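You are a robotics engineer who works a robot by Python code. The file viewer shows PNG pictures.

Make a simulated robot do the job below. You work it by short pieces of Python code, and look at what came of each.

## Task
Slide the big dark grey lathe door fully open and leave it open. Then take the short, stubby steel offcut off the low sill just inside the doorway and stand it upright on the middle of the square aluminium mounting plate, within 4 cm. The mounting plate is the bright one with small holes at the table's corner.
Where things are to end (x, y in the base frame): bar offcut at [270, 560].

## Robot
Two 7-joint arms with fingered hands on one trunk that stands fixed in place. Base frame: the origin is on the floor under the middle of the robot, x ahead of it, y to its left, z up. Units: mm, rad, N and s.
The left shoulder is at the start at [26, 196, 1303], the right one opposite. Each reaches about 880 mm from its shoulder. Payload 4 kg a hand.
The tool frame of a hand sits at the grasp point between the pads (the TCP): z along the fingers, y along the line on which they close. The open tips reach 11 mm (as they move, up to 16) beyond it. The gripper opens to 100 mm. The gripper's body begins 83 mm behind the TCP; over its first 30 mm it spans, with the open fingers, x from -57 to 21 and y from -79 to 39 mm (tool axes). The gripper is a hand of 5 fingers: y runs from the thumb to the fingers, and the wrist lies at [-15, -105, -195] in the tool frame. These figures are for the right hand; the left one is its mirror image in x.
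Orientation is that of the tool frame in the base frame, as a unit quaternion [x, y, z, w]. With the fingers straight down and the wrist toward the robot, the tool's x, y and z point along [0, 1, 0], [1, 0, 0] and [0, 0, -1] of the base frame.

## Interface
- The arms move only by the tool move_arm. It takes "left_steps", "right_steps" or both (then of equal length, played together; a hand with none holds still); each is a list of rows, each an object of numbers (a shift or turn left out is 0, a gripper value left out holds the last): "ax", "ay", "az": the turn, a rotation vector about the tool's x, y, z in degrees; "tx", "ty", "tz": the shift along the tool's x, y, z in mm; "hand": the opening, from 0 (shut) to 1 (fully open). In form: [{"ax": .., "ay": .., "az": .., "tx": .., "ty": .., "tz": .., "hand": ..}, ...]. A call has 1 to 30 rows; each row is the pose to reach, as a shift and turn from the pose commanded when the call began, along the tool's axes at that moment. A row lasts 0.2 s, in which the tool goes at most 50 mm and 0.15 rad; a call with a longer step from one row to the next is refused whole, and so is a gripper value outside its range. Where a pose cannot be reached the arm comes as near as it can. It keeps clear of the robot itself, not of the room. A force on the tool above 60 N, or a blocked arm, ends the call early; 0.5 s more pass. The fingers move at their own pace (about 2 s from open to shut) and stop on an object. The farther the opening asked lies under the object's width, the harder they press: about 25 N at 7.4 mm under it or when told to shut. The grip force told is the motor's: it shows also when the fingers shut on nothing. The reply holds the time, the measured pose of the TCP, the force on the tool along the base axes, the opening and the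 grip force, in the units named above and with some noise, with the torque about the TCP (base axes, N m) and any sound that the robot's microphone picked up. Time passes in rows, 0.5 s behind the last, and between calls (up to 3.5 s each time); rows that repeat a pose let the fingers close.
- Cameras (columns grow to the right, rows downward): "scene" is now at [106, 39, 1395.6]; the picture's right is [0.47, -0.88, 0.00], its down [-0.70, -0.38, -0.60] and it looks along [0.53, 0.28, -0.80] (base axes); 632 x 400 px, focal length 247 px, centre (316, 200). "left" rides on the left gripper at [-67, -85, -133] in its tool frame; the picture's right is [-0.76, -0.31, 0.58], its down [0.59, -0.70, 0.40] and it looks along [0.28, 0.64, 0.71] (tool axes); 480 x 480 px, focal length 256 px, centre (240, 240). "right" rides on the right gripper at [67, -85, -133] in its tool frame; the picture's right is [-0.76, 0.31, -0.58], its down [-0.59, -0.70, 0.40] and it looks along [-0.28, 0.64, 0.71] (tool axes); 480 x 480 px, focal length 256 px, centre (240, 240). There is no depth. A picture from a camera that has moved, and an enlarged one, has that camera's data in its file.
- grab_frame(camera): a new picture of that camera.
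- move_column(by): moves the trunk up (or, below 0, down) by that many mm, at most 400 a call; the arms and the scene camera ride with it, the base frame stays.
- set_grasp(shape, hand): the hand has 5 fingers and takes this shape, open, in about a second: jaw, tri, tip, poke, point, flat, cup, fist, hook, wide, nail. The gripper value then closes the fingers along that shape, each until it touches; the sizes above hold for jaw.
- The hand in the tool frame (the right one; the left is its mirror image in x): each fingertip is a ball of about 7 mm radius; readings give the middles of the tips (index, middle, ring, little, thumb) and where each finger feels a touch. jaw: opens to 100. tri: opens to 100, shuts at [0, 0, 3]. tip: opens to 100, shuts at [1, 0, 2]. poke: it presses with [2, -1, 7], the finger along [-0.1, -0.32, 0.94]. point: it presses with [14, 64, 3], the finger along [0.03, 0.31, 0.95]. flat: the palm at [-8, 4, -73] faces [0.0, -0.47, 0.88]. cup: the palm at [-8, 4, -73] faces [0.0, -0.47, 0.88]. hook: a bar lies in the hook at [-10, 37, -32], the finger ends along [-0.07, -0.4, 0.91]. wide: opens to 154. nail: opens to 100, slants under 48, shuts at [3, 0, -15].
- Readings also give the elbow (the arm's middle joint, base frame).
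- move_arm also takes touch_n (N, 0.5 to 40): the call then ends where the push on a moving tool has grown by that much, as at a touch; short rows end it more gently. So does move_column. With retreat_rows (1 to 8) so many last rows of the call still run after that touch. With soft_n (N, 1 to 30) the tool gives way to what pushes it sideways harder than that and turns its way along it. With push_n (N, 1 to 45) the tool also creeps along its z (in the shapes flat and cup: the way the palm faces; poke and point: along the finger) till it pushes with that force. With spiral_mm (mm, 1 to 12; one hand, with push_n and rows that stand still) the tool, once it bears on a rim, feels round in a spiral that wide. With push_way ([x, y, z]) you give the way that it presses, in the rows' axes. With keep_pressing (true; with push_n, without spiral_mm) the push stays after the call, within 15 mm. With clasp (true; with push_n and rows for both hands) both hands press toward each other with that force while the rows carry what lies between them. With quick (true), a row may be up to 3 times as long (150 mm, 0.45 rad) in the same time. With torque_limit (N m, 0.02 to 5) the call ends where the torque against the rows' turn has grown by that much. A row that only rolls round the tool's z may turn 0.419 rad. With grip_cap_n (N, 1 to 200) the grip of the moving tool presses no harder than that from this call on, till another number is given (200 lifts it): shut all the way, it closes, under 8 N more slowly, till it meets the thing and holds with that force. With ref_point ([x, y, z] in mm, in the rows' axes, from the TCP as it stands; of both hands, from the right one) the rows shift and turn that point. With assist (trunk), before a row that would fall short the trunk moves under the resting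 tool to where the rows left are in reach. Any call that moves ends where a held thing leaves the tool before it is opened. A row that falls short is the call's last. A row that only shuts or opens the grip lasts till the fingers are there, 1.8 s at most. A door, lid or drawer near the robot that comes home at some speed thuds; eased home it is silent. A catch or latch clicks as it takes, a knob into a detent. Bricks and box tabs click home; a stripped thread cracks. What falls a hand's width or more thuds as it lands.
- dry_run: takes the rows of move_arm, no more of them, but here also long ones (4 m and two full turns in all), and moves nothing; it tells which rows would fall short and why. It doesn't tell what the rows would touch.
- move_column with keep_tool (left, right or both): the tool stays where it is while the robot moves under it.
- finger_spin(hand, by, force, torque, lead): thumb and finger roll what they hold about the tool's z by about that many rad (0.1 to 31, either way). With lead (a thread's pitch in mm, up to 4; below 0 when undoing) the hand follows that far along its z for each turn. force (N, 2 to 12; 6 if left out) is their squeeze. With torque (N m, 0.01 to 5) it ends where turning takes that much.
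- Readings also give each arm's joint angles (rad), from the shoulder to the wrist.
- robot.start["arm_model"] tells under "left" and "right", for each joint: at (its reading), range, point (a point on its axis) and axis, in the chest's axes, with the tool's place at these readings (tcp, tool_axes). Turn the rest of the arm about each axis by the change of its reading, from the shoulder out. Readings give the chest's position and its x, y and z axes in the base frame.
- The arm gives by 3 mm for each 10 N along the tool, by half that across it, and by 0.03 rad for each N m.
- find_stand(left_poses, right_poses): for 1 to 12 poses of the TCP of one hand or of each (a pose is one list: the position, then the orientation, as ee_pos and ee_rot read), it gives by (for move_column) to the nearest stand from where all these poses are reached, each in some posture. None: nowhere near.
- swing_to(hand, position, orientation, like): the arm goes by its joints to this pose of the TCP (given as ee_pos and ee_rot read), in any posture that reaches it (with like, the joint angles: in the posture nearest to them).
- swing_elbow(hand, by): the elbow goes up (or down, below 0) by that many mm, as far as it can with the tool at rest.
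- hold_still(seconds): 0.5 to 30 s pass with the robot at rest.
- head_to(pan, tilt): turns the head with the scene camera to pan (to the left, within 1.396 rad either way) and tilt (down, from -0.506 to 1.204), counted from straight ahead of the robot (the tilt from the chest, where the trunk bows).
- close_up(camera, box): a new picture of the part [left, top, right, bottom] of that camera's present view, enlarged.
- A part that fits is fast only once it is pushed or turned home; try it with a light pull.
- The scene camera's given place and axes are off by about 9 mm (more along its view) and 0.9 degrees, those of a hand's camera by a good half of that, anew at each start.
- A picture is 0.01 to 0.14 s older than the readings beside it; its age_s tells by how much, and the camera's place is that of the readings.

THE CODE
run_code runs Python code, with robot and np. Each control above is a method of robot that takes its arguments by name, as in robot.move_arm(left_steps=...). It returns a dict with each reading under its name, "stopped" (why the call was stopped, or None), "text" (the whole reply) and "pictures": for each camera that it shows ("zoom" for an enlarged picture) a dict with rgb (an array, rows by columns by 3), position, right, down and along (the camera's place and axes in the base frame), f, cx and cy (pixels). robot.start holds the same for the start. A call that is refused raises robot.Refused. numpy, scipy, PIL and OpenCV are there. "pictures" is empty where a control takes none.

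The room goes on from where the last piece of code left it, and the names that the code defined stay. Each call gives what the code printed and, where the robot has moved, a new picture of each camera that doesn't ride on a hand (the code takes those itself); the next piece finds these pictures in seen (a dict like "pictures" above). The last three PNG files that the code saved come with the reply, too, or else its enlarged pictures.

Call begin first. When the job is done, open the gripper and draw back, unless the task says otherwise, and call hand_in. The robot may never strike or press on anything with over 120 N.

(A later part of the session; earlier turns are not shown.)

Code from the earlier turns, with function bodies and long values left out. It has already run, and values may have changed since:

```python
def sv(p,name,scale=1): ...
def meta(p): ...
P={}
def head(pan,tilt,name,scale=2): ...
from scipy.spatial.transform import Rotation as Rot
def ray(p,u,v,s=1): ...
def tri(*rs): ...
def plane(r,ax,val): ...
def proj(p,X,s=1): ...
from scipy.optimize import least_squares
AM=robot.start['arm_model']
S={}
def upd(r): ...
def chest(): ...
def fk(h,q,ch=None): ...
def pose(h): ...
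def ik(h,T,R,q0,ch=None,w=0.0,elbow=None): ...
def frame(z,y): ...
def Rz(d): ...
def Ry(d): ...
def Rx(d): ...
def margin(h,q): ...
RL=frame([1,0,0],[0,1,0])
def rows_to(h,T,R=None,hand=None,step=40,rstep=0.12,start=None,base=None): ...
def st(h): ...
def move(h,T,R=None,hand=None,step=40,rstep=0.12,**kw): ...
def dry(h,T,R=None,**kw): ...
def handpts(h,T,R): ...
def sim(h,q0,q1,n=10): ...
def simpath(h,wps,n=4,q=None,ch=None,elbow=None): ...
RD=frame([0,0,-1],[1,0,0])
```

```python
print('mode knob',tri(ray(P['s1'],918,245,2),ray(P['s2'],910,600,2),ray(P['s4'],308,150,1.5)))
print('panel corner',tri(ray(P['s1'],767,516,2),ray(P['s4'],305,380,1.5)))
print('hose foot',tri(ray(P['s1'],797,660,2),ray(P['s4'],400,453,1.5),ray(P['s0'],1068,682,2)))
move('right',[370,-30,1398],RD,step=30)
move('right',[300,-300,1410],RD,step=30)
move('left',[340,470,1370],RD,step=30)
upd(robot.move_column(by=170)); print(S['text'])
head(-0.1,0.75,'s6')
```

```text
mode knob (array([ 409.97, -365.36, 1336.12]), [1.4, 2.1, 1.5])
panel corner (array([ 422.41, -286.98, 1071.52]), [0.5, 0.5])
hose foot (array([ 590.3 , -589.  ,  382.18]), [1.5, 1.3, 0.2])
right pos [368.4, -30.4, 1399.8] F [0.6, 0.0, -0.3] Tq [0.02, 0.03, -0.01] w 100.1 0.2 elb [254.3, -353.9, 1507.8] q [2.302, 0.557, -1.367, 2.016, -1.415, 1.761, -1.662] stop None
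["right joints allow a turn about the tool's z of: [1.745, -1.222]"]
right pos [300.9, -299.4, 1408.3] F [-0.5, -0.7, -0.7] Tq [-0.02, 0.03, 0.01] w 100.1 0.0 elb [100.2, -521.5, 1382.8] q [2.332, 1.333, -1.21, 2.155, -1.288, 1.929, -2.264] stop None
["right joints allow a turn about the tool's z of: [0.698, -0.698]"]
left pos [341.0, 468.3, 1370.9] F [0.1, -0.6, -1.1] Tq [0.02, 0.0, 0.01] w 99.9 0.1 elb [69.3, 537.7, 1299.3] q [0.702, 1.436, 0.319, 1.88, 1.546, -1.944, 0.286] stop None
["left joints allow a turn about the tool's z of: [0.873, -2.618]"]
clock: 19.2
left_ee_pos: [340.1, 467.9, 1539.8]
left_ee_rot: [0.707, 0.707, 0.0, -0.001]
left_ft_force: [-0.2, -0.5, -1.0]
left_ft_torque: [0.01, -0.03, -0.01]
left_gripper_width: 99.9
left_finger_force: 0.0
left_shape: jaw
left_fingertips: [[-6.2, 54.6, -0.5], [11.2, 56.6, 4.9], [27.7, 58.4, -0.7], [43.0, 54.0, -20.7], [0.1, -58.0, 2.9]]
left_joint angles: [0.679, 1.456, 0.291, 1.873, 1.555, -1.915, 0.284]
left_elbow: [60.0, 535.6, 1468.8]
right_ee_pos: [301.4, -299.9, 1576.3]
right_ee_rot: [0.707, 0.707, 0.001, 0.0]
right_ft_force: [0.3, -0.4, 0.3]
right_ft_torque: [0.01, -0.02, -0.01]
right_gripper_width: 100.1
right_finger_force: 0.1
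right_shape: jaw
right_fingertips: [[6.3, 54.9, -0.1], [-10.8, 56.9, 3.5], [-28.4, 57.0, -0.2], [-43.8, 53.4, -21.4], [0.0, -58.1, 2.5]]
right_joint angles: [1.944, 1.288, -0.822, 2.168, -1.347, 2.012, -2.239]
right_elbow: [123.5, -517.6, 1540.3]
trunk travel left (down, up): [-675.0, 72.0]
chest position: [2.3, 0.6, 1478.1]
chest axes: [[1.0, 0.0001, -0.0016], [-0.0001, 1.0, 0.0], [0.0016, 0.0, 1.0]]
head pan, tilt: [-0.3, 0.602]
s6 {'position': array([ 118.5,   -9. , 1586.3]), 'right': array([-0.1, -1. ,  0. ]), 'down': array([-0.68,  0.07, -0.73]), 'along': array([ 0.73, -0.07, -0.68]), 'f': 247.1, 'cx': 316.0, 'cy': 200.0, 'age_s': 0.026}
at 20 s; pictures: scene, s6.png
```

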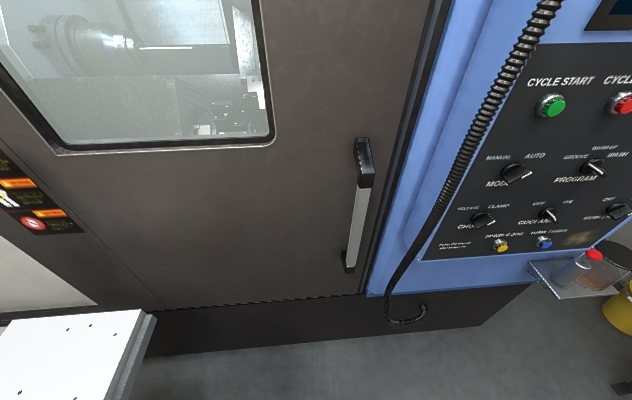

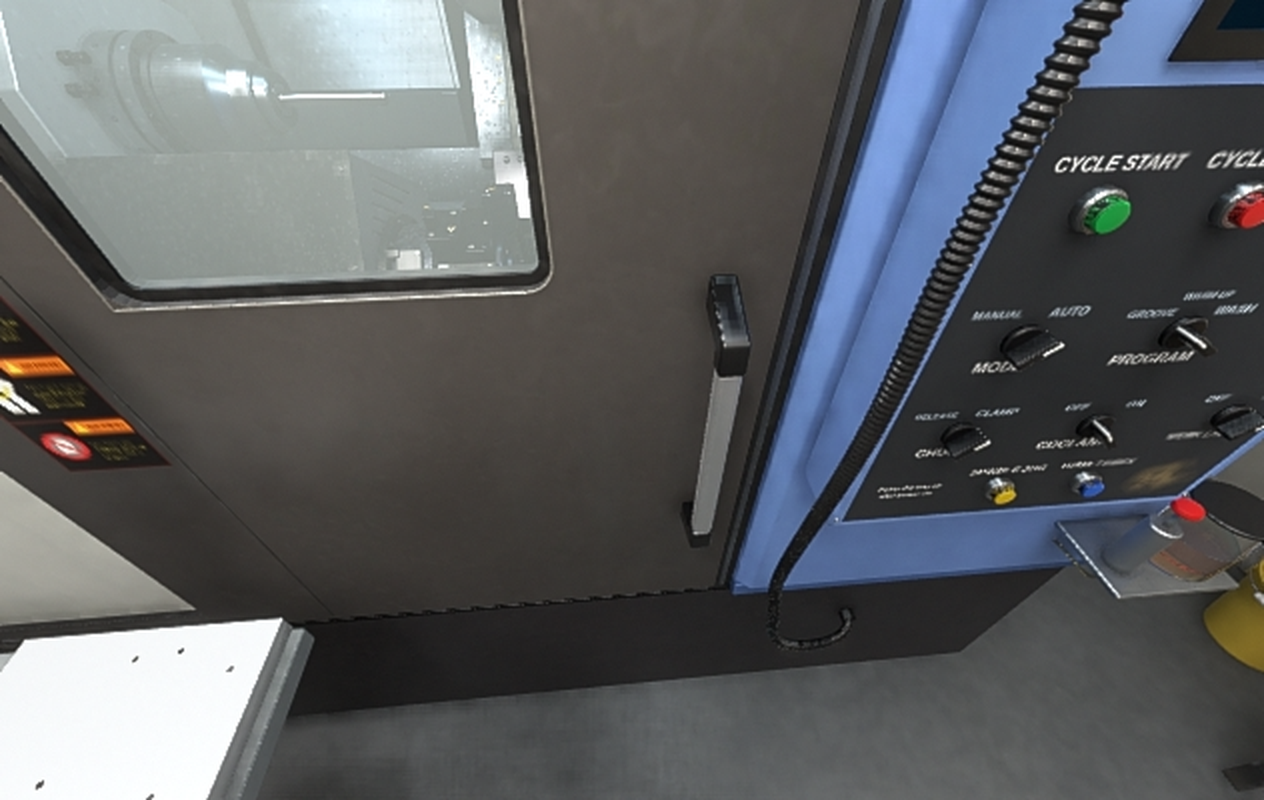

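```python
move('right',[230,-380,1600],RD,step=25)
print('bar top',tri(ray(P['s1'],604,330,2),ray(P['s2'],598,697,2),ray(P['s6'],729,376,2),ray(P['s4'],22,302,1.5)))
print('bar bottom',tri(ray(P['s0'],988,452,2),ray(P['s1'],611,572,2),ray(P['s6'],701,534,2),ray(P['s4'],189,495,1.5)))
for yaw,pit in((-35,0),(-35,15),(-20,15)):
  print(yaw,pit)
  Rg=Rz(yaw)@Ry(pit)@RL
  q=simpath('left',[([350,380,1300],Rz(-20)@Ry(45)@frame([1,0,0],[0,1,0])),([380,250,1220],Rg),([390,-80,1220],Rg),([478,-140,1220],Rg),([478,500,1220],Rg)],n=3)
```

```text
right pos [244.3, -364.6, 1595.9] F [-0.1, 0.5, 0.7] Tq [0.01, -0.01, -0.02] w 100.1 0.1 elb [39.7, -536.0, 1534.6] q [2.878, 1.487, -1.672, 2.091, -1.218, 2.019, -2.457] stop None
['right hand out of reach, approached as far as the arm can: row 5 (row 5: joint 1, 6 at its end (1 is at the shoulder); short by 20.0 mm and 0.0 rad)', "right joints allow a turn about the tool's z of: [0.0, -0.524]"]
bar top (array([ 478.76, -138.34, 1270.55]), [1.5, 2.0, 2.3, 2.1])
bar bottom (array([ 467.88, -137.08, 1002.51]), [1.4, 3.6, 0.9, 2.3])
-35 0
[ 343.  439. 1460.] [ 0.3   1.07  0.75  2.22  1.23 -2.01  0.7 ] err 0.0 elb [  85.  506. 1342.] wr [ 203.  448. 1632.] m 0.0
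[ 347.  409. 1380.] [ 0.15  0.67  0.81  2.51  0.83 -2.01  0.96] err 1.0 elb [  80.  426. 1228.] wr [ 182.  397. 1528.] m 0.0
[ 350.  380. 1300.] [ 0.22  0.08  0.79  2.51  0.24 -1.85  0.81] err 62.9 elb [ 117.  244. 1150.] wr [ 207.  374. 1426.] m 0.0
[ 360.  337. 1273.] [ 0.28 -0.4   1.1   2.51  0.5  -1.56  0.42] err 56.6 elb [ 125.   86. 1167.] wr [ 176.  352. 1334.] m 0.0
[ 370.  293. 1247.] [-0.25 -0.4   0.74  2.51  0.78 -1.    0.64] err 10.4 elb [ -38.   80. 1157.] wr [ 154.  304. 1278.] m 0.0
[ 380.  250. 1220.] [-0.41 -0.4   0.56  2.34  1.23 -0.68  0.32] err 0.0 elb [ -86.   76. 1172.] wr [ 160.  276. 1205.] m 0.0
[ 383.  140. 1220.] [-0.62 -0.4   0.1   2.36  0.99 -0.33  0.33] err 0.0 elb [-138.   64. 1201.] wr [ 163.  166. 1205.] m 0.0
[ 387.   30. 1220.] [-0.67 -0.4  -0.28  2.26 -0.2  -0.06  1.29] err 0.0 elb [-152.   54. 1214.] wr [ 167.   56. 1205.] m 0.0
[ 390.  -80. 1220.] [-0.6  -0.4  -0.56  2.04  1.19  0.31 -0.25] err 0.0 elb [-132.   46. 1206.] wr [ 170.  -54. 1205.] m 0.0
[ 419. -100. 1220.] [-0.46 -0.4  -0.58  1.95  1.32  0.39 -0.35] err 0.0 elb [ -95.   46. 1189.] wr [ 199.  -74. 1205.] m 0.0
[ 449. -120. 1220.] [-0.33 -0.4  -0.59  1.84  1.4   0.48 -0.39] err 0.0 elb [ -56.   46. 1176.] wr [ 229.  -94. 1205.] m 0.0
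[ 478. -140. 1220.] [-0.2  -0.4  -0.61  1.73  1.45  0.56 -0.39] err 0.0 elb [ -15.   45. 1169.] wr [ 258. -114. 1205.] m 0.0
[ 478.   73. 1220.] [-0.21  0.13 -0.41  2.13  2.15  0.56 -0.62] err 0.0 elb [ -24.  229. 1137.] wr [ 258.   99. 1205.] m 0.38
[ 478.  287. 1220.] [-0.36  0.64 -0.03  2.11  2.34  0.37 -0.2 ] err 0.0 elb [ -48.  400. 1208.] wr [ 258.  312. 1205.] m 0.4
[ 478.  500. 1220.] [-0.55  1.09  0.16  1.67  1.23  0.37  1.44] err 0.0 elb [ -34.  503. 1330.] wr [ 258.  526. 1205.] m 0.6
-35 15
[ 343.  439. 1460.] [ 0.3   1.07  0.75  2.22  1.23 -2.01  0.7 ] err 0.0 elb [  85.  506. 1342.] wr [ 203.  448. 1632.] m 0.0
[ 347.  409. 1380.] [ 0.15  0.67  0.81  2.51  0.83 -2.01  0.96] err 1.0 elb [  80.  426. 1228.] wr [ 182.  397. 1528.] m 0.0
[ 350.  380. 1300.] [ 0.22  0.08  0.79  2.51  0.24 -1.85  0.81] err 62.9 elb [ 117.  244. 1150.] wr [ 207.  374. 1426.] m 0.0
[ 360.  337. 1273.] [ 0.4  -0.4   1.11  2.51  0.35 -1.65  0.33] err 62.5 elb [ 159.   86. 1181.] wr [ 189.  353. 1351.] m 0.0
[ 370.  293. 1247.] [-0.12 -0.4   0.78  2.51  0.63 -1.19  0.58] err 35.5 elb [   3.   81. 1152.] wr [ 171.  311. 1295.] m 0.0
[ 380.  250. 1220.] [-0.37 -0.4   0.56  2.48  0.77 -0.88  0.57] err 0.0 elb [ -71.   76. 1167.] wr [ 162.  274. 1256.] m 0.0
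[ 383.  140. 1220.] [-0.59 -0.4   0.05  2.5   0.26 -0.57  0.84] err 0.0 elb [-130.   63. 1197.] wr [ 166.  164. 1256.] m 0.0
[ 387.   30. 1220.] [-0.65 -0.4  -0.37  2.39 -0.53 -0.43  1.39] err 0.0 elb [-146.   51. 1212.] wr [ 169.   54. 1256.] m 0.0
[ 390.  -80. 1220.] [-0.57 -0.4  -0.66  2.15 -1.28 -0.55  2.03] err 0.0 elb [-125.   44. 1204.] wr [ 172.  -56. 1256.] m 0.0
[ 419. -100. 1220.] [-0.42 -0.4  -0.66  2.06 -1.27 -0.64  2.07] err 0.0 elb [ -85.   44. 1186.] wr [ 202.  -76. 1256.] m 0.0
[ 449. -120. 1220.] [-0.28 -0.4  -0.67  1.95 -1.26 -0.72  2.12] err 0.0 elb [ -43.   44. 1174.] wr [ 231.  -96. 1256.] m 0.0
[ 478. -140. 1220.] [-0.14 -0.4  -0.67  1.83 -1.25 -0.8   2.18] err 0.0 elb [  -1.   44. 1168.] wr [ 260. -116. 1256.] m 0.0
[ 478.   73. 1220.] [-0.16  0.1  -0.4   2.25 -0.62 -0.84  1.99] err 0.0 elb [  -8.  217. 1134.] wr [ 260.   97. 1256.] m 0.26
[ 478.  287. 1220.] [-0.34  0.74 -0.    2.23 -0.23 -0.61  2.34] err 0.0 elb [ -35.  426. 1227.] wr [ 260.  311. 1256.] m 0.28
[ 478.  500. 1220.] [-0.61  1.05  0.37  1.78 -0.02 -0.06  2.52] err 0.0 elb [ -49.  498. 1327.] wr [ 260.  524. 1256.] m 0.48
-20 15
[ 343.  439. 1460.] [ 0.3   1.07  0.75  2.22  1.23 -2.01  0.7 ] err 0.0 elb [  85.  506. 1342.] wr [ 203.  448. 1632.] m 0.0
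[ 347.  409. 1380.] [ 0.15  0.67  0.81  2.51  0.83 -2.01  0.96] err 1.0 elb [  80.  426. 1228.] wr [ 182.  397. 1528.] m 0.0
[ 350.  380. 1300.] [ 0.22  0.08  0.79  2.51  0.24 -1.85  0.81] err 62.9 elb [ 117.  244. 1150.] wr [ 207.  374. 1426.] m 0.0
[ 360.  337. 1273.] [ 0.25 -0.4   0.96  2.51  0.29 -1.47  0.49] err 71.0 elb [ 117.   84. 1165.] wr [ 198.  336. 1342.] m 0.0
[ 370.  293. 1247.] [-0.28 -0.4   0.55  2.51  0.32 -0.88  0.83] err 48.7 elb [ -43.   76. 1160.] wr [ 179.  270. 1280.] m 0.0
[ 380.  250. 1220.] [-0.51 -0.4   0.28  2.51  0.17 -0.57  1.05] err 0.0 elb [-109.   69. 1184.] wr [ 163.  217. 1256.] m 0.0
[ 383.  140. 1220.] [-0.64 -0.4  -0.19  2.46 -0.69 -0.46  1.65] err 0.0 elb [-144.   56. 1208.] wr [ 167.  107. 1256.] m 0.0
[ 387.   30. 1220.] [-0.63 -0.4  -0.53  2.28 -1.41 -0.6   2.19] err 0.0 elb [-141.   47. 1211.] wr [ 170.   -3. 1256.] m 0.0
[ 390.  -80. 1220.] [-0.46 -0.4  -0.78  2.   -1.68 -0.91  2.43] err 0.0 elb [ -97.   42. 1192.] wr [ 173. -113. 1256.] m 0.0
[ 419. -100. 1220.] [-0.3  -0.4  -0.79  1.89 -1.6  -1.01  2.43] err 0.0 elb [ -51.   41. 1177.] wr [ 203. -133. 1256.] m 0.0
[ 449. -120. 1220.] [-0.15 -0.4  -0.8   1.78 -1.53 -1.1   2.44] err 0.0 elb [  -5.   41. 1170.] wr [ 232. -153. 1256.] m 0.0
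[ 478. -140. 1220.] [ 0.   -0.4  -0.81  1.65 -1.46 -1.19  2.48] err 0.0 elb [  43.   41. 1170.] wr [ 261. -173. 1256.] m 0.0
[ 478.   73. 1220.] [-0.1   0.04 -0.55  2.17 -1.01 -1.09  2.26] err 0.0 elb [  11.  192. 1132.] wr [ 261.   40. 1256.] m 0.34
[ 478.  287. 1220.] [-0.24  0.67 -0.18  2.28 -0.53 -0.97  2.53] err 0.0 elb [ -14.  405. 1206.] wr [ 261.  253. 1256.] m 0.23
[ 478.  500. 1220.] [-0.53  0.94  0.32  1.94 -0.26 -0.45  2.69] err 0.0 elb [ -54.  477. 1294.] wr [ 261.  467. 1256.] m 0.31
at 22 s; pictures: scene
```

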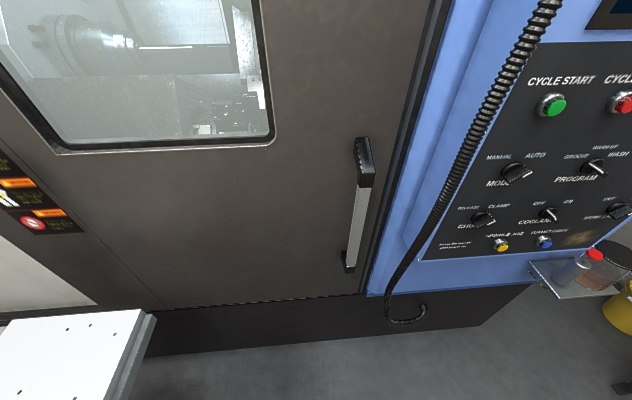

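```python
Rg=Rz(-30)@Ry(12)@RL
def multi(h,wps,step=40,rstep=0.12,hand=None):
    base=pose(h); cur=base; rows=[]
    for T,R in wps:
        R=cur[1] if R is None else R
        rows+=rows_to(h,T,R,hand,step,rstep,start=cur,base=base); cur=(np.array(T,float),R)
    return rows
def chk(h,rows):
    T0,R0=pose(h); mx=[]
    for r in rows:
        T=T0+R0@np.array([r['tx'],r['ty'],r['tz']]); R=R0@Rot.from_rotvec(np.radians([r['ax'],r['ay'],r['az']])).as_matrix()
        hp=handpts(h,T,R); mx.append([hp[:,0].max(),hp[:,2].min()])
    mx=np.array(mx); print('n',len(rows),'max x',mx[:,0].max(),'min z',mx[:,1].min())
rows=multi('left',[([400,480,1220],Rg)])
chk('left',rows); print(robot.dry_run(left_steps=rows)['text'])
rows=multi('left',[([400,480,1220],Rg),([390,-85,1210],Rg),([474,-138,1200],Rg),([474,520,1200],Rg)],step=100,rstep=0.3)
chk('left',rows); print(robot.dry_run(left_steps=rows)['text'])
```

```text
n 14 max x 447.1394707235559 min z 1160.980410558444
every row is in reach
left fingertips at the last pose, as now bent (base frame): [[429.0, 529.0, 1226.0], [430.0, 530.0, 1208.0], [424.0, 535.0, 1193.0], [401.0, 543.0, 1182.0], [374.0, 430.0, 1219.0]]
n 20 max x 521.139470723556 min z 1140.980410558444
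left hand would fall short: row 10 (row 10: the arm would meet the robot's body; short by 31.0 mm and 0.0 rad; another posture of the arm reaches the last pose; with assist the robot looks for a place from which the rows are in reach)
left fingertips at the last pose, as now bent (base frame): [[503.0, 569.0, 1206.0], [504.0, 570.0, 1188.0], [498.0, 575.0, 1173.0], [475.0, 583.0, 1162.0], [448.0, 470.0, 1199.0]]
at 22 s; pictures: scene
```

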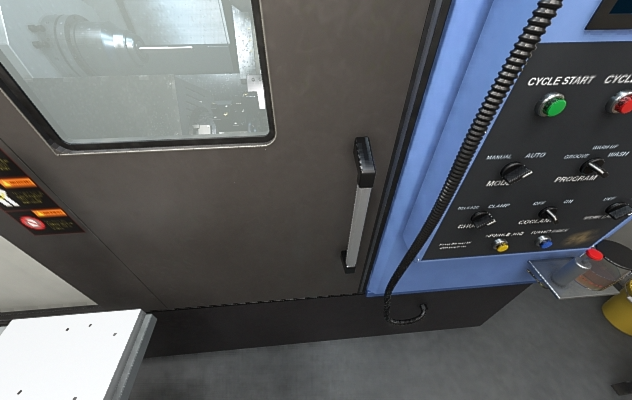

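```python
move('left',[410,480,1220],Rg)
for yaw,pit,z in((-30,12,1200),(-40,12,1200),(-45,10,1220),(-40,0,1220),(-50,0,1220)):
    R=Rz(yaw)@Ry(pit)@RL; G=np.array([474,-138,z]); pre=G-R[:,2]*55
    rows=multi('left',[([pre[0],300,z],R),(pre,R),(G,R),([474,520,z],R)],step=60,rstep=0.3)
    print(yaw,pit,z,pre); chk('left',rows); print(robot.dry_run(left_steps=rows)['text'].split('\n')[0])
```

```text
left pos [410.4, 481.1, 1219.9] F [0.1, 0.1, -0.1] Tq [-0.01, 0.01, -0.03] w 99.9 0.0 elb [9.1, 248.1, 1139.4] q [-0.091, 0.082, 0.962, 1.997, 1.129, -0.96, 0.565] stop None
["left joints allow a turn about the tool's z of: [3.316, -2.443]"]
-30 12 1200 [ 427.41 -111.1  1211.44]
n 23 max x 521.139470723556 min z 1140.980410558444
every row is in reach
-40 12 1200 [ 432.79 -103.42 1211.44]
n 23 max x 529.1315900138634 min z 1140.980410558444
every row is in reach
-45 10 1220 [ 435.7   -99.7  1229.55]
n 23 max x 531.9830682782743 min z 1160.752728637475
every row is in reach
-40 0 1220 [ 431.87 -102.65 1220.  ]
n 23 max x 525.4932587233069 min z 1160.8892438224734
left hand would fall short: row 9 (row 9: the arm would meet the robot's body; short by 16.0 mm and 0.0 rad; another posture of the arm reaches the last pose; with assist the robot looks for a place from which the rows are in reach)
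-50 0 1220 [ 438.65  -95.87 1220.  ]
n 23 max x 532.3956413955235 min z 1160.6553436662236
left hand would fall short: row 11 (row 11: the arm would meet the robot's body; short by 52.0 mm and 0.0 rad; another posture of the arm reaches the last pose; with assist the robot looks for a place from which the rows are in reach)
at 25 s; pictures: scene
```

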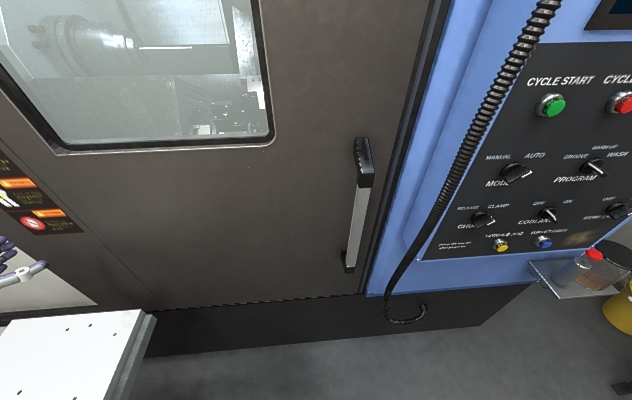

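```python
def snap(cam,name,scale=None):
    p=robot.grab_frame(camera=cam)['pictures'][cam]; P[name]=p; sv(p,name+'.png',scale or (2 if cam=='scene' else 1.5)); return p
move('left',[427,300,1211],Rg)
move('left',[427,0,1211],Rg)
snap('left','l1',2)
move('left',[420,-105,1211],Rg,step=25)
snap('left','l2',2); snap('scene','s7')
for n in('l1','l2','s7'): print(n,proj(P[n],[474,-138,1272],2),proj(P[n],[474,-138,1000],2))
```

```text
left pos [427.0, 300.2, 1208.9] F [1.2, -0.2, 0.5] Tq [0.0, -0.04, -0.02] w 99.7 0.1 elb [-74.9, 188.2, 1148.3] q [-0.361, -0.066, 0.433, 2.309, 0.562, -0.6, 1.009] stop None
["left joints allow a turn about the tool's z of: [5.236, -0.349]"]
left pos [424.8, -0.9, 1213.1] F [0.3, 0.8, 0.3] Tq [-0.07, 0.01, -0.02] w 99.7 0.0 elb [-0.2, 222.3, 1135.7] q [-0.124, 0.141, -0.801, 2.196, -1.096, -1.105, 2.412] stop None
["left joints allow a turn about the tool's z of: [6.109, -0.349]"]
left pos [419.7, -103.1, 1210.9] F [-0.1, 0.5, 0.2] Tq [0.0, 0.04, 0.0] w 99.7 0.0 elb [42.8, 158.5, 1135.6] q [0.017, -0.031, -1.023, 1.951, -1.243, -1.267, 2.51] stop None
["left joints allow a turn about the tool's z of: [4.712, 0.0]"]
l1 [966.81 784.66] [436.48 989.92]
l2 [717.29 507.51] [334.46 807.91]
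s7 [727.48 378.49] [700.94 531.36]
at 32 s; pictures: scene, l1.png, l2.png, s7.png
```

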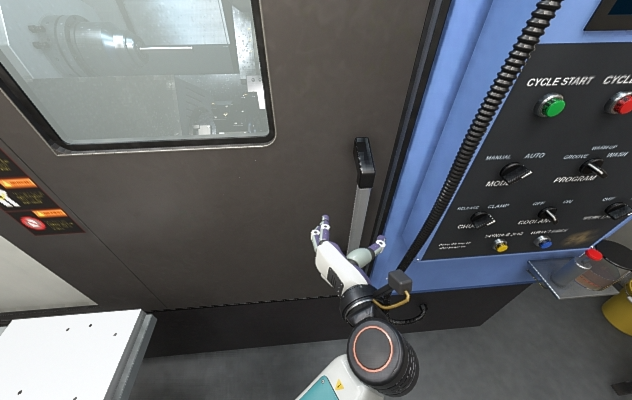

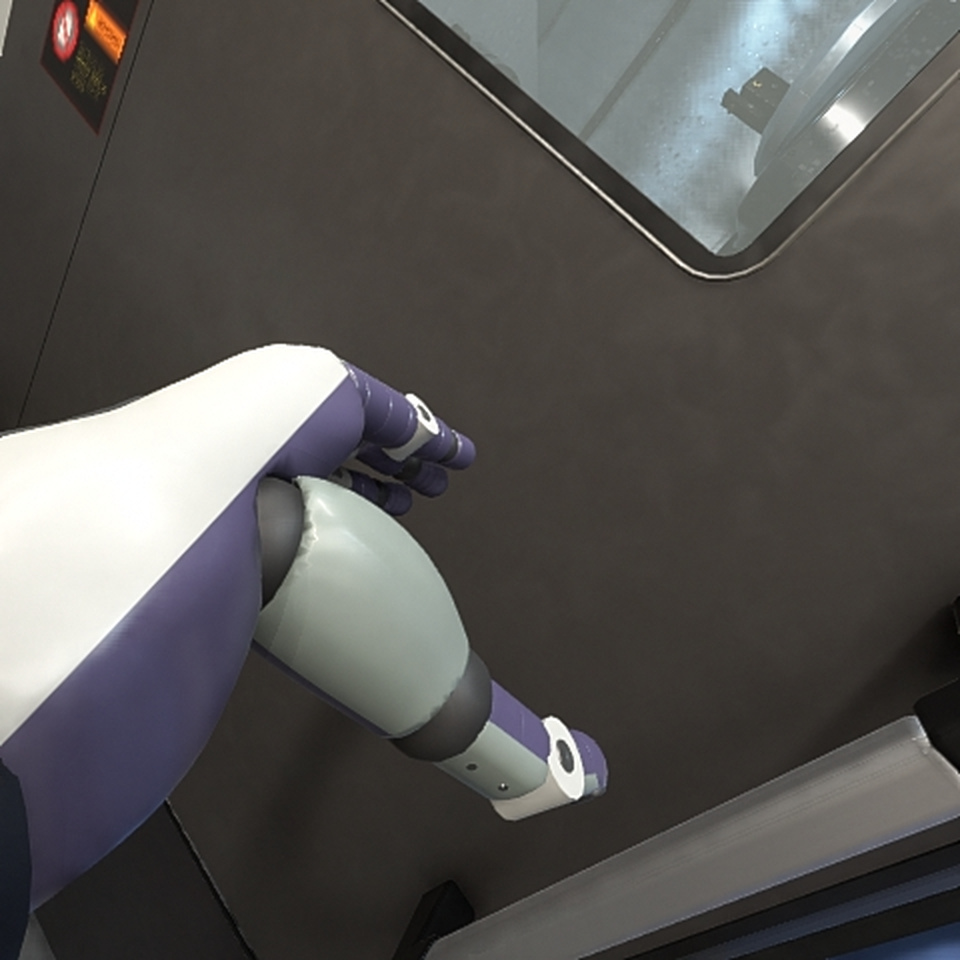

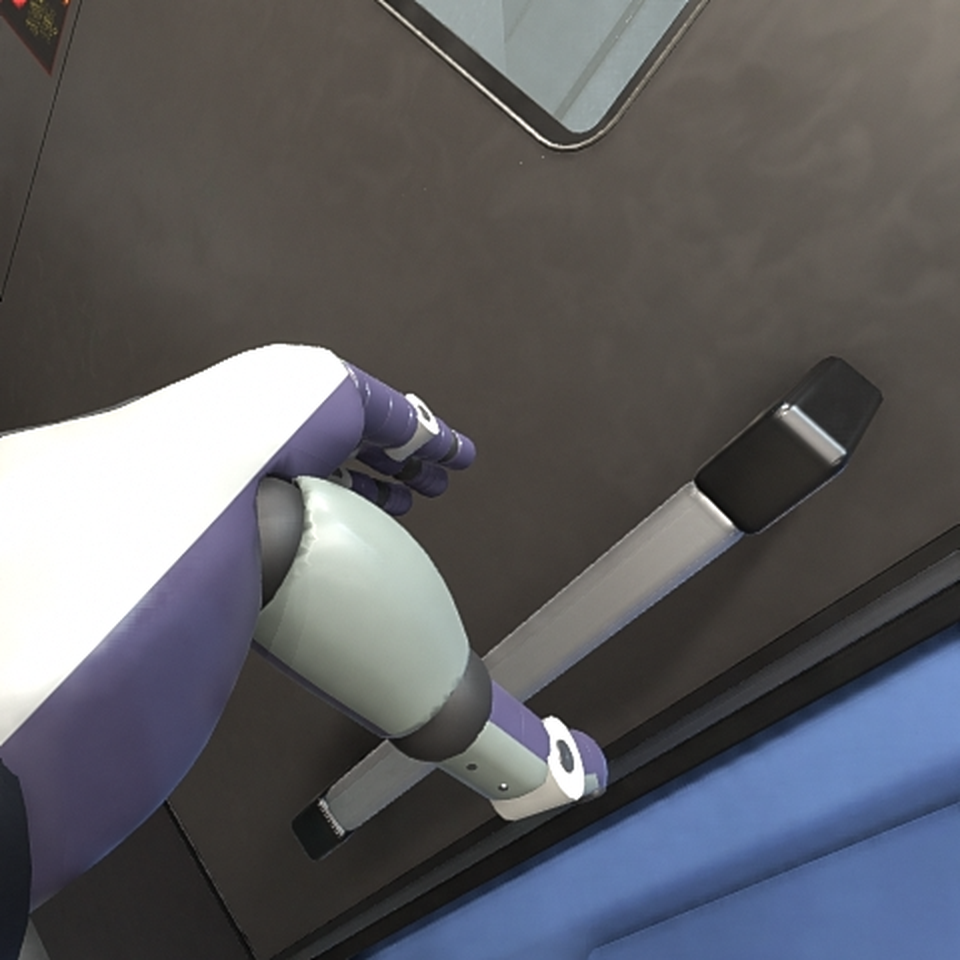

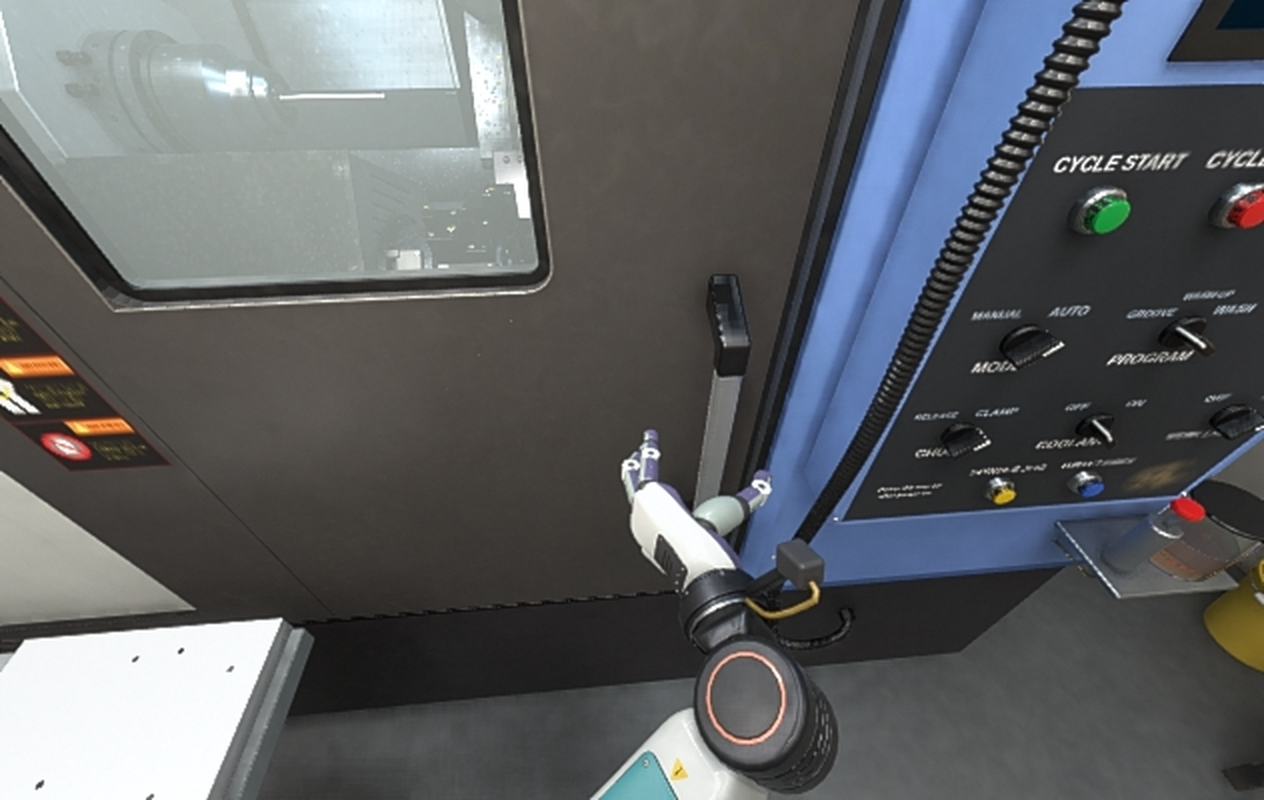

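```python
print(tri(ray(P['l1'],916,717,2),ray(P['l2'],693,483,2)))
def line2(p,u,v,s):
    o,d=ray(p,u,v,s); d2=d[:2]/np.linalg.norm(d[:2]); 
    return o[:2].round(), round(np.degrees(np.arctan2(d2[1],d2[0])),1), [round(float(plane((o,d),0,x)[1]),1) for x in(460,470,480,490,500)]
for n,u,v in(('l1',700,819),('l1',700,918),('l2',600,560),('l2',620,632),('s7',712,400),('s7',738,400),('s4',95,400),('s4',135,400)):
    print(n,line2(P[n],u,v,2 if n!='s4' else 1.5))
print(proj(P['s7'],pose('left')[0]+pose('left')[1]@np.array([0,-58,3]),2),proj(P['s7'],pose('left')[0]+pose('left')[1]@np.array([-6,55,0]),2))
print(proj(P['l2'],pose('left')[0]+pose('left')[1]@np.array([0,-58,3]),2),proj(P['l2'],pose('left')[0]+pose('left')[1]@np.array([-6,55,0]),2))
```

```text
(array([ 494.56, -126.83, 1270.11]), [1.4, 1.4])
l1 (array([283., -15.]), np.float64(-27.9), [-109.2, -114.5, -119.8, -125.1, -130.4])
l1 (array([283., -15.]), np.float64(-34.7), [-137.9, -144.8, -151.7, -158.6, -165.6])
l2 (array([ 277., -121.]), np.float64(-1.6), [-125.8, -126.1, -126.3, -126.6, -126.9])
l2 (array([ 277., -121.]), np.float64(-9.1), [-150.1, -151.7, -153.3, -154.9, -156.5])
s7 (array([118.,  -9.]), np.float64(-18.1), [-121.1, -124.4, -127.7, -130.9, -134.2])
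s7 (array([118.,  -9.]), np.float64(-22.0), [-147.3, -151.3, -155.4, -159.4, -163.5])
s4 (array([ 79., -88.]), np.float64(-6.4), [-130.6, -131.7, -132.8, -133.9, -135.0])
s4 (array([ 79., -88.]), np.float64(-9.4), [-150.9, -152.5, -154.2, -155.8, -157.5])
[756.63 482.56] [646.28 441.97]
[550.47 760.8 ] [445.52 451.15]
at 32 s; pictures: none, as the robot has not moved
```

```python
print('door pt',tri(ray(P['l1'],718,279,2),ray(P['l2'],562,151,2)),tri(ray(P['l1'],99,134,2),ray(P['l2'],51,73,2)))
for yaw,pit,z in((-20,12,1190),(-15,12,1190),(-10,10,1190)):
    R=Rz(yaw)@Ry(pit)@RL; G=np.array([494,-143,z]); pre=G-R[:,2]*55
    rows=multi('left',[(pre,R),(G,R),([494,560,z],R)],step=45,rstep=0.12)
    print(yaw,pit,z,pre); chk('left',rows); print(robot.dry_run(left_steps=rows)['text'].split('\n')[0])
```

```text
door pt (array([ 546.52,   39.58, 1331.75]), [2.0, 2.0]) (array([ 555.48,  530.42, 1103.15]), [0.2, 0.2])
-20 12 1190 [ 443.45 -124.6  1201.44]
n 20 max x 531.7150424690365 min z 1130.980410558444
every row is in reach
-15 12 1190 [ 442.04 -129.08 1201.44]
n 21 max x 526.5537288680143 min z 1130.980410558444
every row is in reach
-10 10 1190 [ 440.66 -133.59 1199.55]
n 21 max x 520.4069790379149 min z 1130.9710203709558
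every row is in reach
at 32 s; pictures: scene
```

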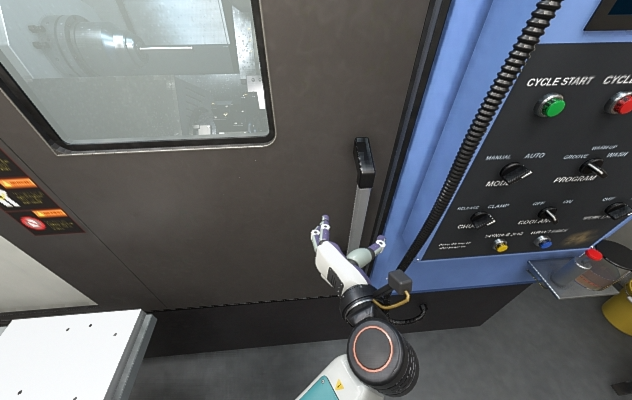

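```python
Rg=Rz(-13)@Ry(10)@RL; G=np.array([495,-142,1190.]); pre=G-Rg[:,2]*55
move('left',pre,Rg,hand=0.85,step=20,rstep=0.08)
move('left',G,Rg,step=10,touch_n=6)
snap('left','l3',2); snap('scene','s8')
```

```text
left pos [442.8, -131.7, 1198.8] F [0.6, -0.2, -0.4] Tq [0.0, 0.0, 0.01] w 84.9 0.0 elb [176.4, 123.3, 1179.0] q [0.466, -0.127, -1.367, 1.58, -1.049, -1.892, 2.859] stop None
["left joints allow a turn about the tool's z of: [4.363, -0.175]"]
left pos [495.9, -140.4, 1191.3] F [0.0, 0.8, -0.8] Tq [0.0, 0.01, -0.04] w 84.9 0.1 elb [207.9, 107.4, 1204.5] q [0.574, -0.166, -1.347, 1.4, -0.927, -1.815, 2.955] stop None
["left joints allow a turn about the tool's z of: [6.283, -0.175]"]
at 36 s; pictures: scene, l3.png, s8.png
```

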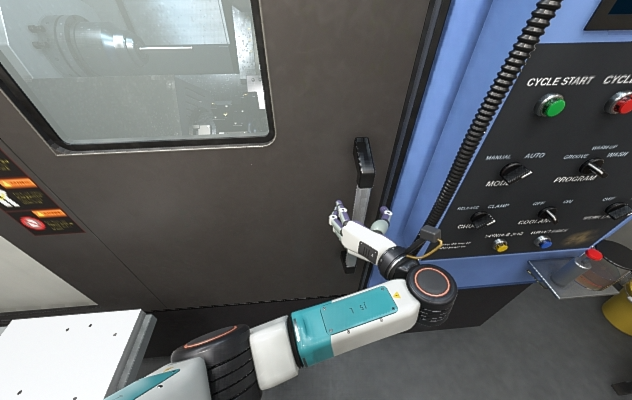

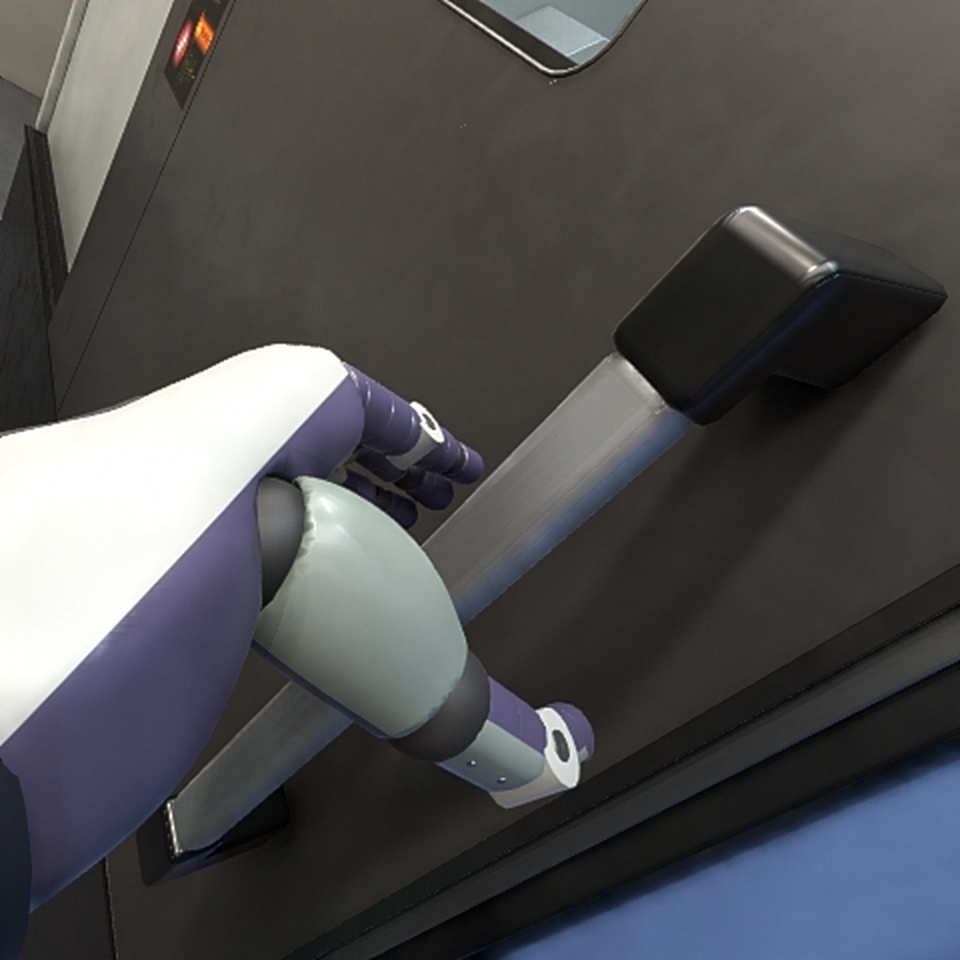

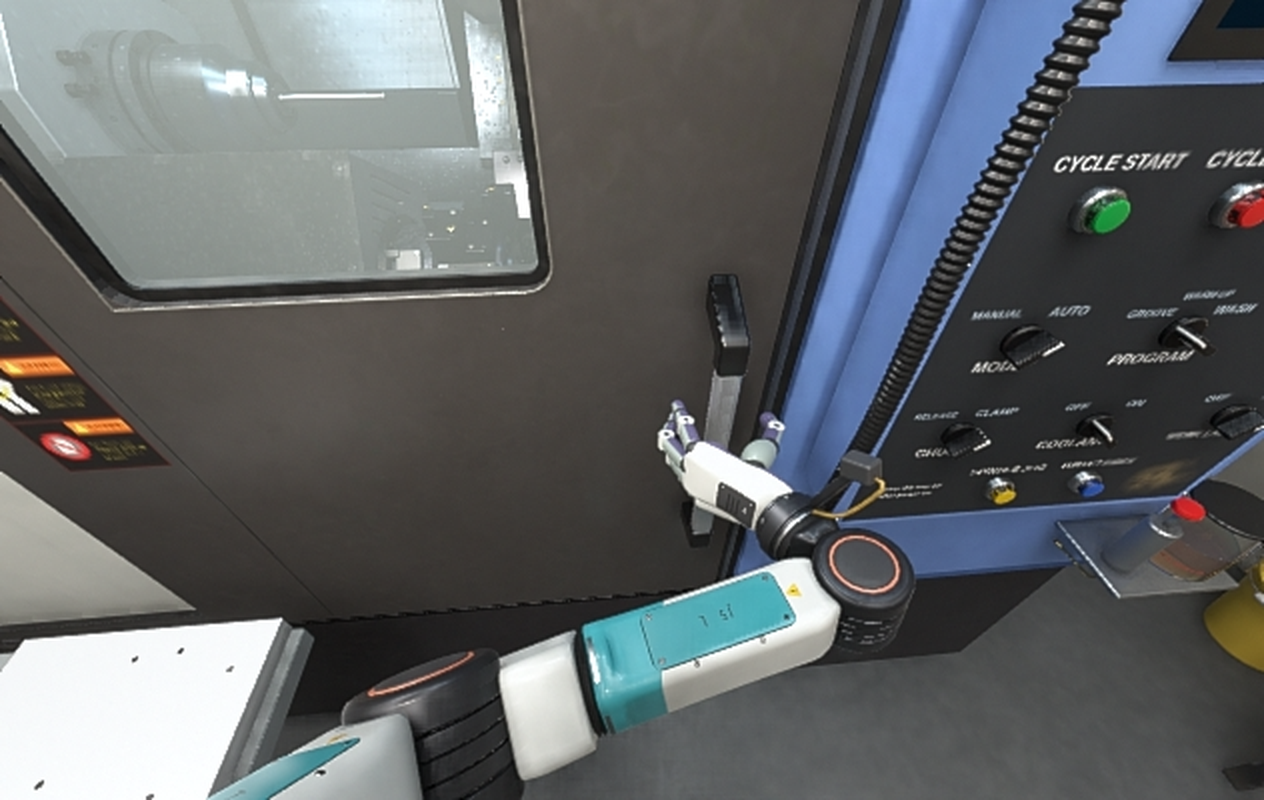

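```python
for n,u,v in(('l3',540,427),('l3',590,520)): print(n,line2(P[n],u,v,2))
print(tri(ray(P['l1'],916,717,2),ray(P['l2'],693,483,2),ray(P['l3'],614,352,2)))
def grip(h,val,n=2,**kw):
    r=upd(robot.move_arm(**{h+'_steps':[{'hand':val}]*n},**kw)); print('\n'.join(l for l in r['text'].split('\n') if not l.startswith(('right_' if h=='left' else 'left_','chest','head','trunk')))); return r
grip('left',0.45,1)
grip('left',0.0,4)
snap('left','l4',2)
```

```text
l3 (array([ 361., -197.]), np.float64(30.8), [-137.9, -131.9, -125.9, -120.0, -114.0])
l3 (array([ 361., -197.]), np.float64(19.1), [-162.6, -159.2, -155.7, -152.2, -148.8])
(array([ 485.78, -123.99, 1270.8 ]), [2.7, 2.7, 2.0])
clock: 38.2
left_ee_pos: [495.8, -140.0, 1191.0]
left_ee_rot: [0.088, 0.762, -0.074, 0.637]
left_ft_force: [0.3, 0.2, 0.2]
left_mean force: [0.0, 0.37, 0.03]
left_ft_torque: [-0.02, -0.01, 0.04]
left_gripper_width: 44.8
left_finger_force: 0.0
left_shape: jaw
left_fingertips: [[-5.7, 29.0, 4.6], [11.4, 30.0, 4.7], [27.1, 30.3, 0.6], [41.9, 32.3, -12.3], [-0.2, -30.3, 3.6]]
left_joint angles: [0.572, -0.166, -1.347, 1.401, -0.927, -1.815, 2.955]
left_elbow: [207.9, 107.4, 1204.5]
left joints allow a turn about the tool's z of: [6.283, -0.175]
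clock: 40.7
left_ee_pos: [495.7, -139.8, 1190.8]
left_ee_rot: [0.091, 0.762, -0.073, 0.637]
left_ft_force: [3.2, 1.5, -1.0]
left_mean force: [1.13, 1.11, -0.12]
left_ft_torque: [0.18, 0.03, -0.15]
left_gripper_width: 17.3
left_finger_force: 25.5
left_shape: jaw
left_fingertips: [[-6.3, 17.8, 3.5], [10.5, 16.9, 2.4], [26.9, 20.8, 0.1], [42.9, 17.3, -11.4], [-0.8, -13.4, 1.6]]
left_touch: [[-5.9, 15.7, -8.0], [11.3, 15.8, -3.5], [26.5, 16.1, -1.7], [43.2, 12.7, -9.6], [-0.3, -10.3, 0.8]]
left_joint angles: [0.574, -0.161, -1.347, 1.405, -0.927, -1.813, 2.948]
left_elbow: [207.7, 110.6, 1200.0]
left joints allow a turn about the tool's z of: [6.283, -0.175]
at 41 s; pictures: scene, l4.png
```

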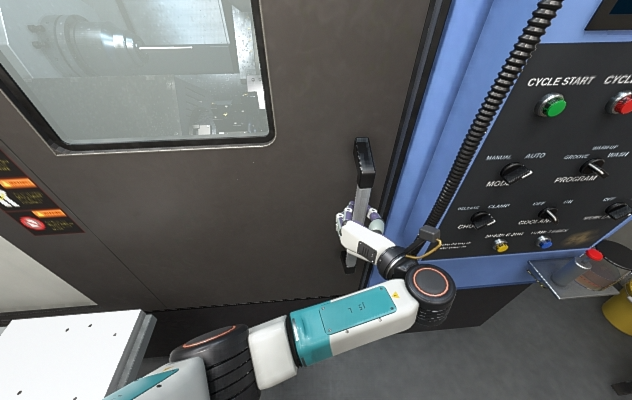

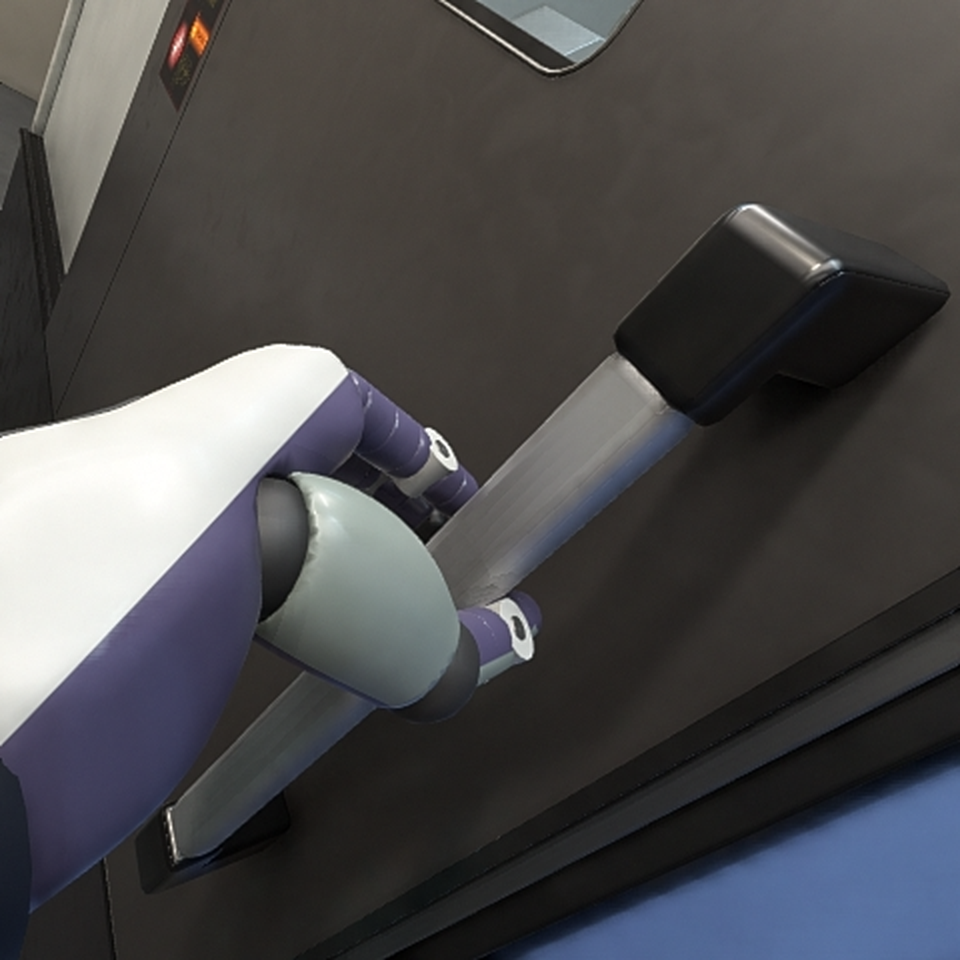

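```python
T,R=pose('left')
move('left',T+[0,30,0],R,step=4,touch_n=35); print(S.get('left_touch'))
snap('left','l5',1.5)
```

```text
left pos [497.3, -118.8, 1190.3] F [6.1, -12.9, -0.7] Tq [0.02, 0.02, -0.19] w 17.0 24.8 elb [207.7, 133.3, 1191.6] q [0.559, -0.089, -1.335, 1.497, -0.934, -1.803, 2.937] stop None
["left joints allow a turn about the tool's z of: [6.283, -0.349]"]
[[-5.9, 11.1, -7.1], [11.2, 12.3, -3.9], [27.3, 12.2, -1.0], None, [-0.5, -13.9, 1.0]]
at 43 s; pictures: scene, l5.png
```

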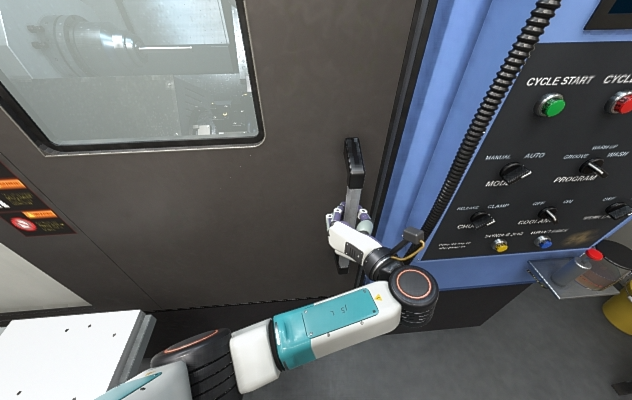

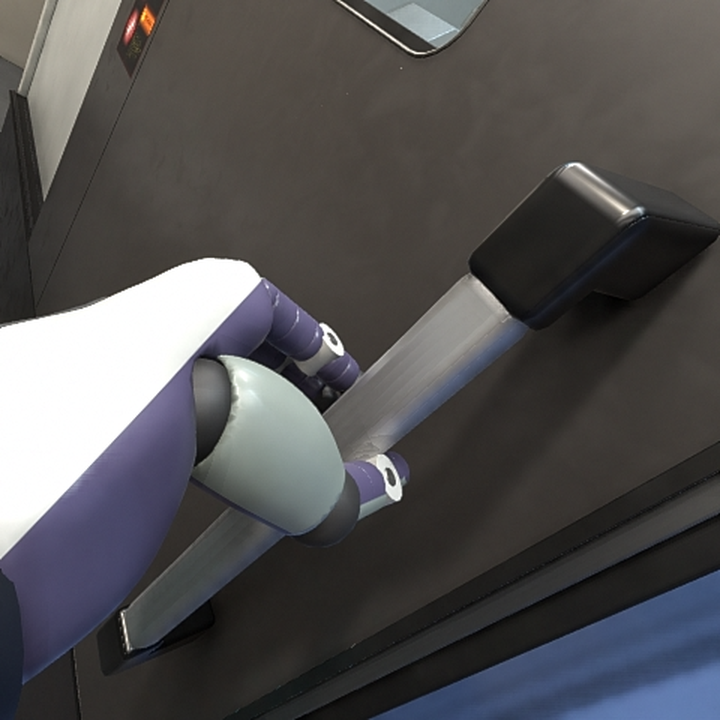

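```python
def shift(h,d,step=10,Rc=None,hand=None,**kw):
    R=pose(h)[1] if Rc is None else Rc
    d=np.array(d,float); n=int(max(1,np.ceil(np.linalg.norm(d)/step))); rows=[]
    for i in range(1,n+1):
        t=R.T@d*i/n; row=dict(tx=float(t[0]),ty=float(t[1]),tz=float(t[2]))
        if hand is not None: row['hand']=hand
        rows.append(row)
    r=upd(robot.move_arm(**{h+'_steps':rows},**kw)); st(h)
    ex=[l for l in r['text'].split('\n') if not l.startswith(('left_','right_','clock','trunk travel','chest','head','left joints allow','right joints allow'))]
    if ex: print(ex)
    return r
for i in range(3):
    r=shift('left',[0,100,0],step=5,Rc=Rg,touch_n=25); print(S.get('left_touch'))
    if r['stopped'] or abs(S['left_ft_force'][0])>15: break
snap('left','l6',1.5)
```

```text
left pos [497.8, -17.6, 1191.0] F [5.0, -11.1, 0.4] Tq [0.02, 0.03, -0.15] w 16.6 24.7 elb [159.4, 221.4, 1165.5] q [0.387, 0.147, -1.148, 1.787, -1.028, -1.656, 2.824] stop None
[[-5.2, 12.5, -6.7], [11.4, 11.5, -3.7], [26.7, 11.9, -1.5], None, [0.0, -14.9, 1.1]]
left pos [498.5, 83.0, 1190.9] F [5.0, -12.3, 1.1] Tq [0.0, -0.04, -0.15] w 16.5 24.7 elb [124.8, 301.0, 1168.6] q [0.274, 0.382, -0.997, 1.986, -0.976, -1.532, 2.815] stop None
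[[-5.2, 10.8, -6.6], [10.9, 11.6, -4.7], [27.2, 11.6, -0.7], None, [-0.8, -15.1, 0.7]]
left pos [499.0, 182.8, 1190.9] F [6.2, -10.9, 3.5] Tq [0.02, 0.03, -0.12] w 16.2 25.0 elb [66.1, 358.4, 1178.2] q [0.082, 0.555, -0.723, 2.098, -0.906, -1.314, 2.82] stop None
[[-6.3, 11.1, -7.3], [11.2, 10.8, -4.2], [27.3, 10.8, -0.6], None, [0.4, -15.2, -0.3]]
at 56 s; pictures: scene, l6.png
```

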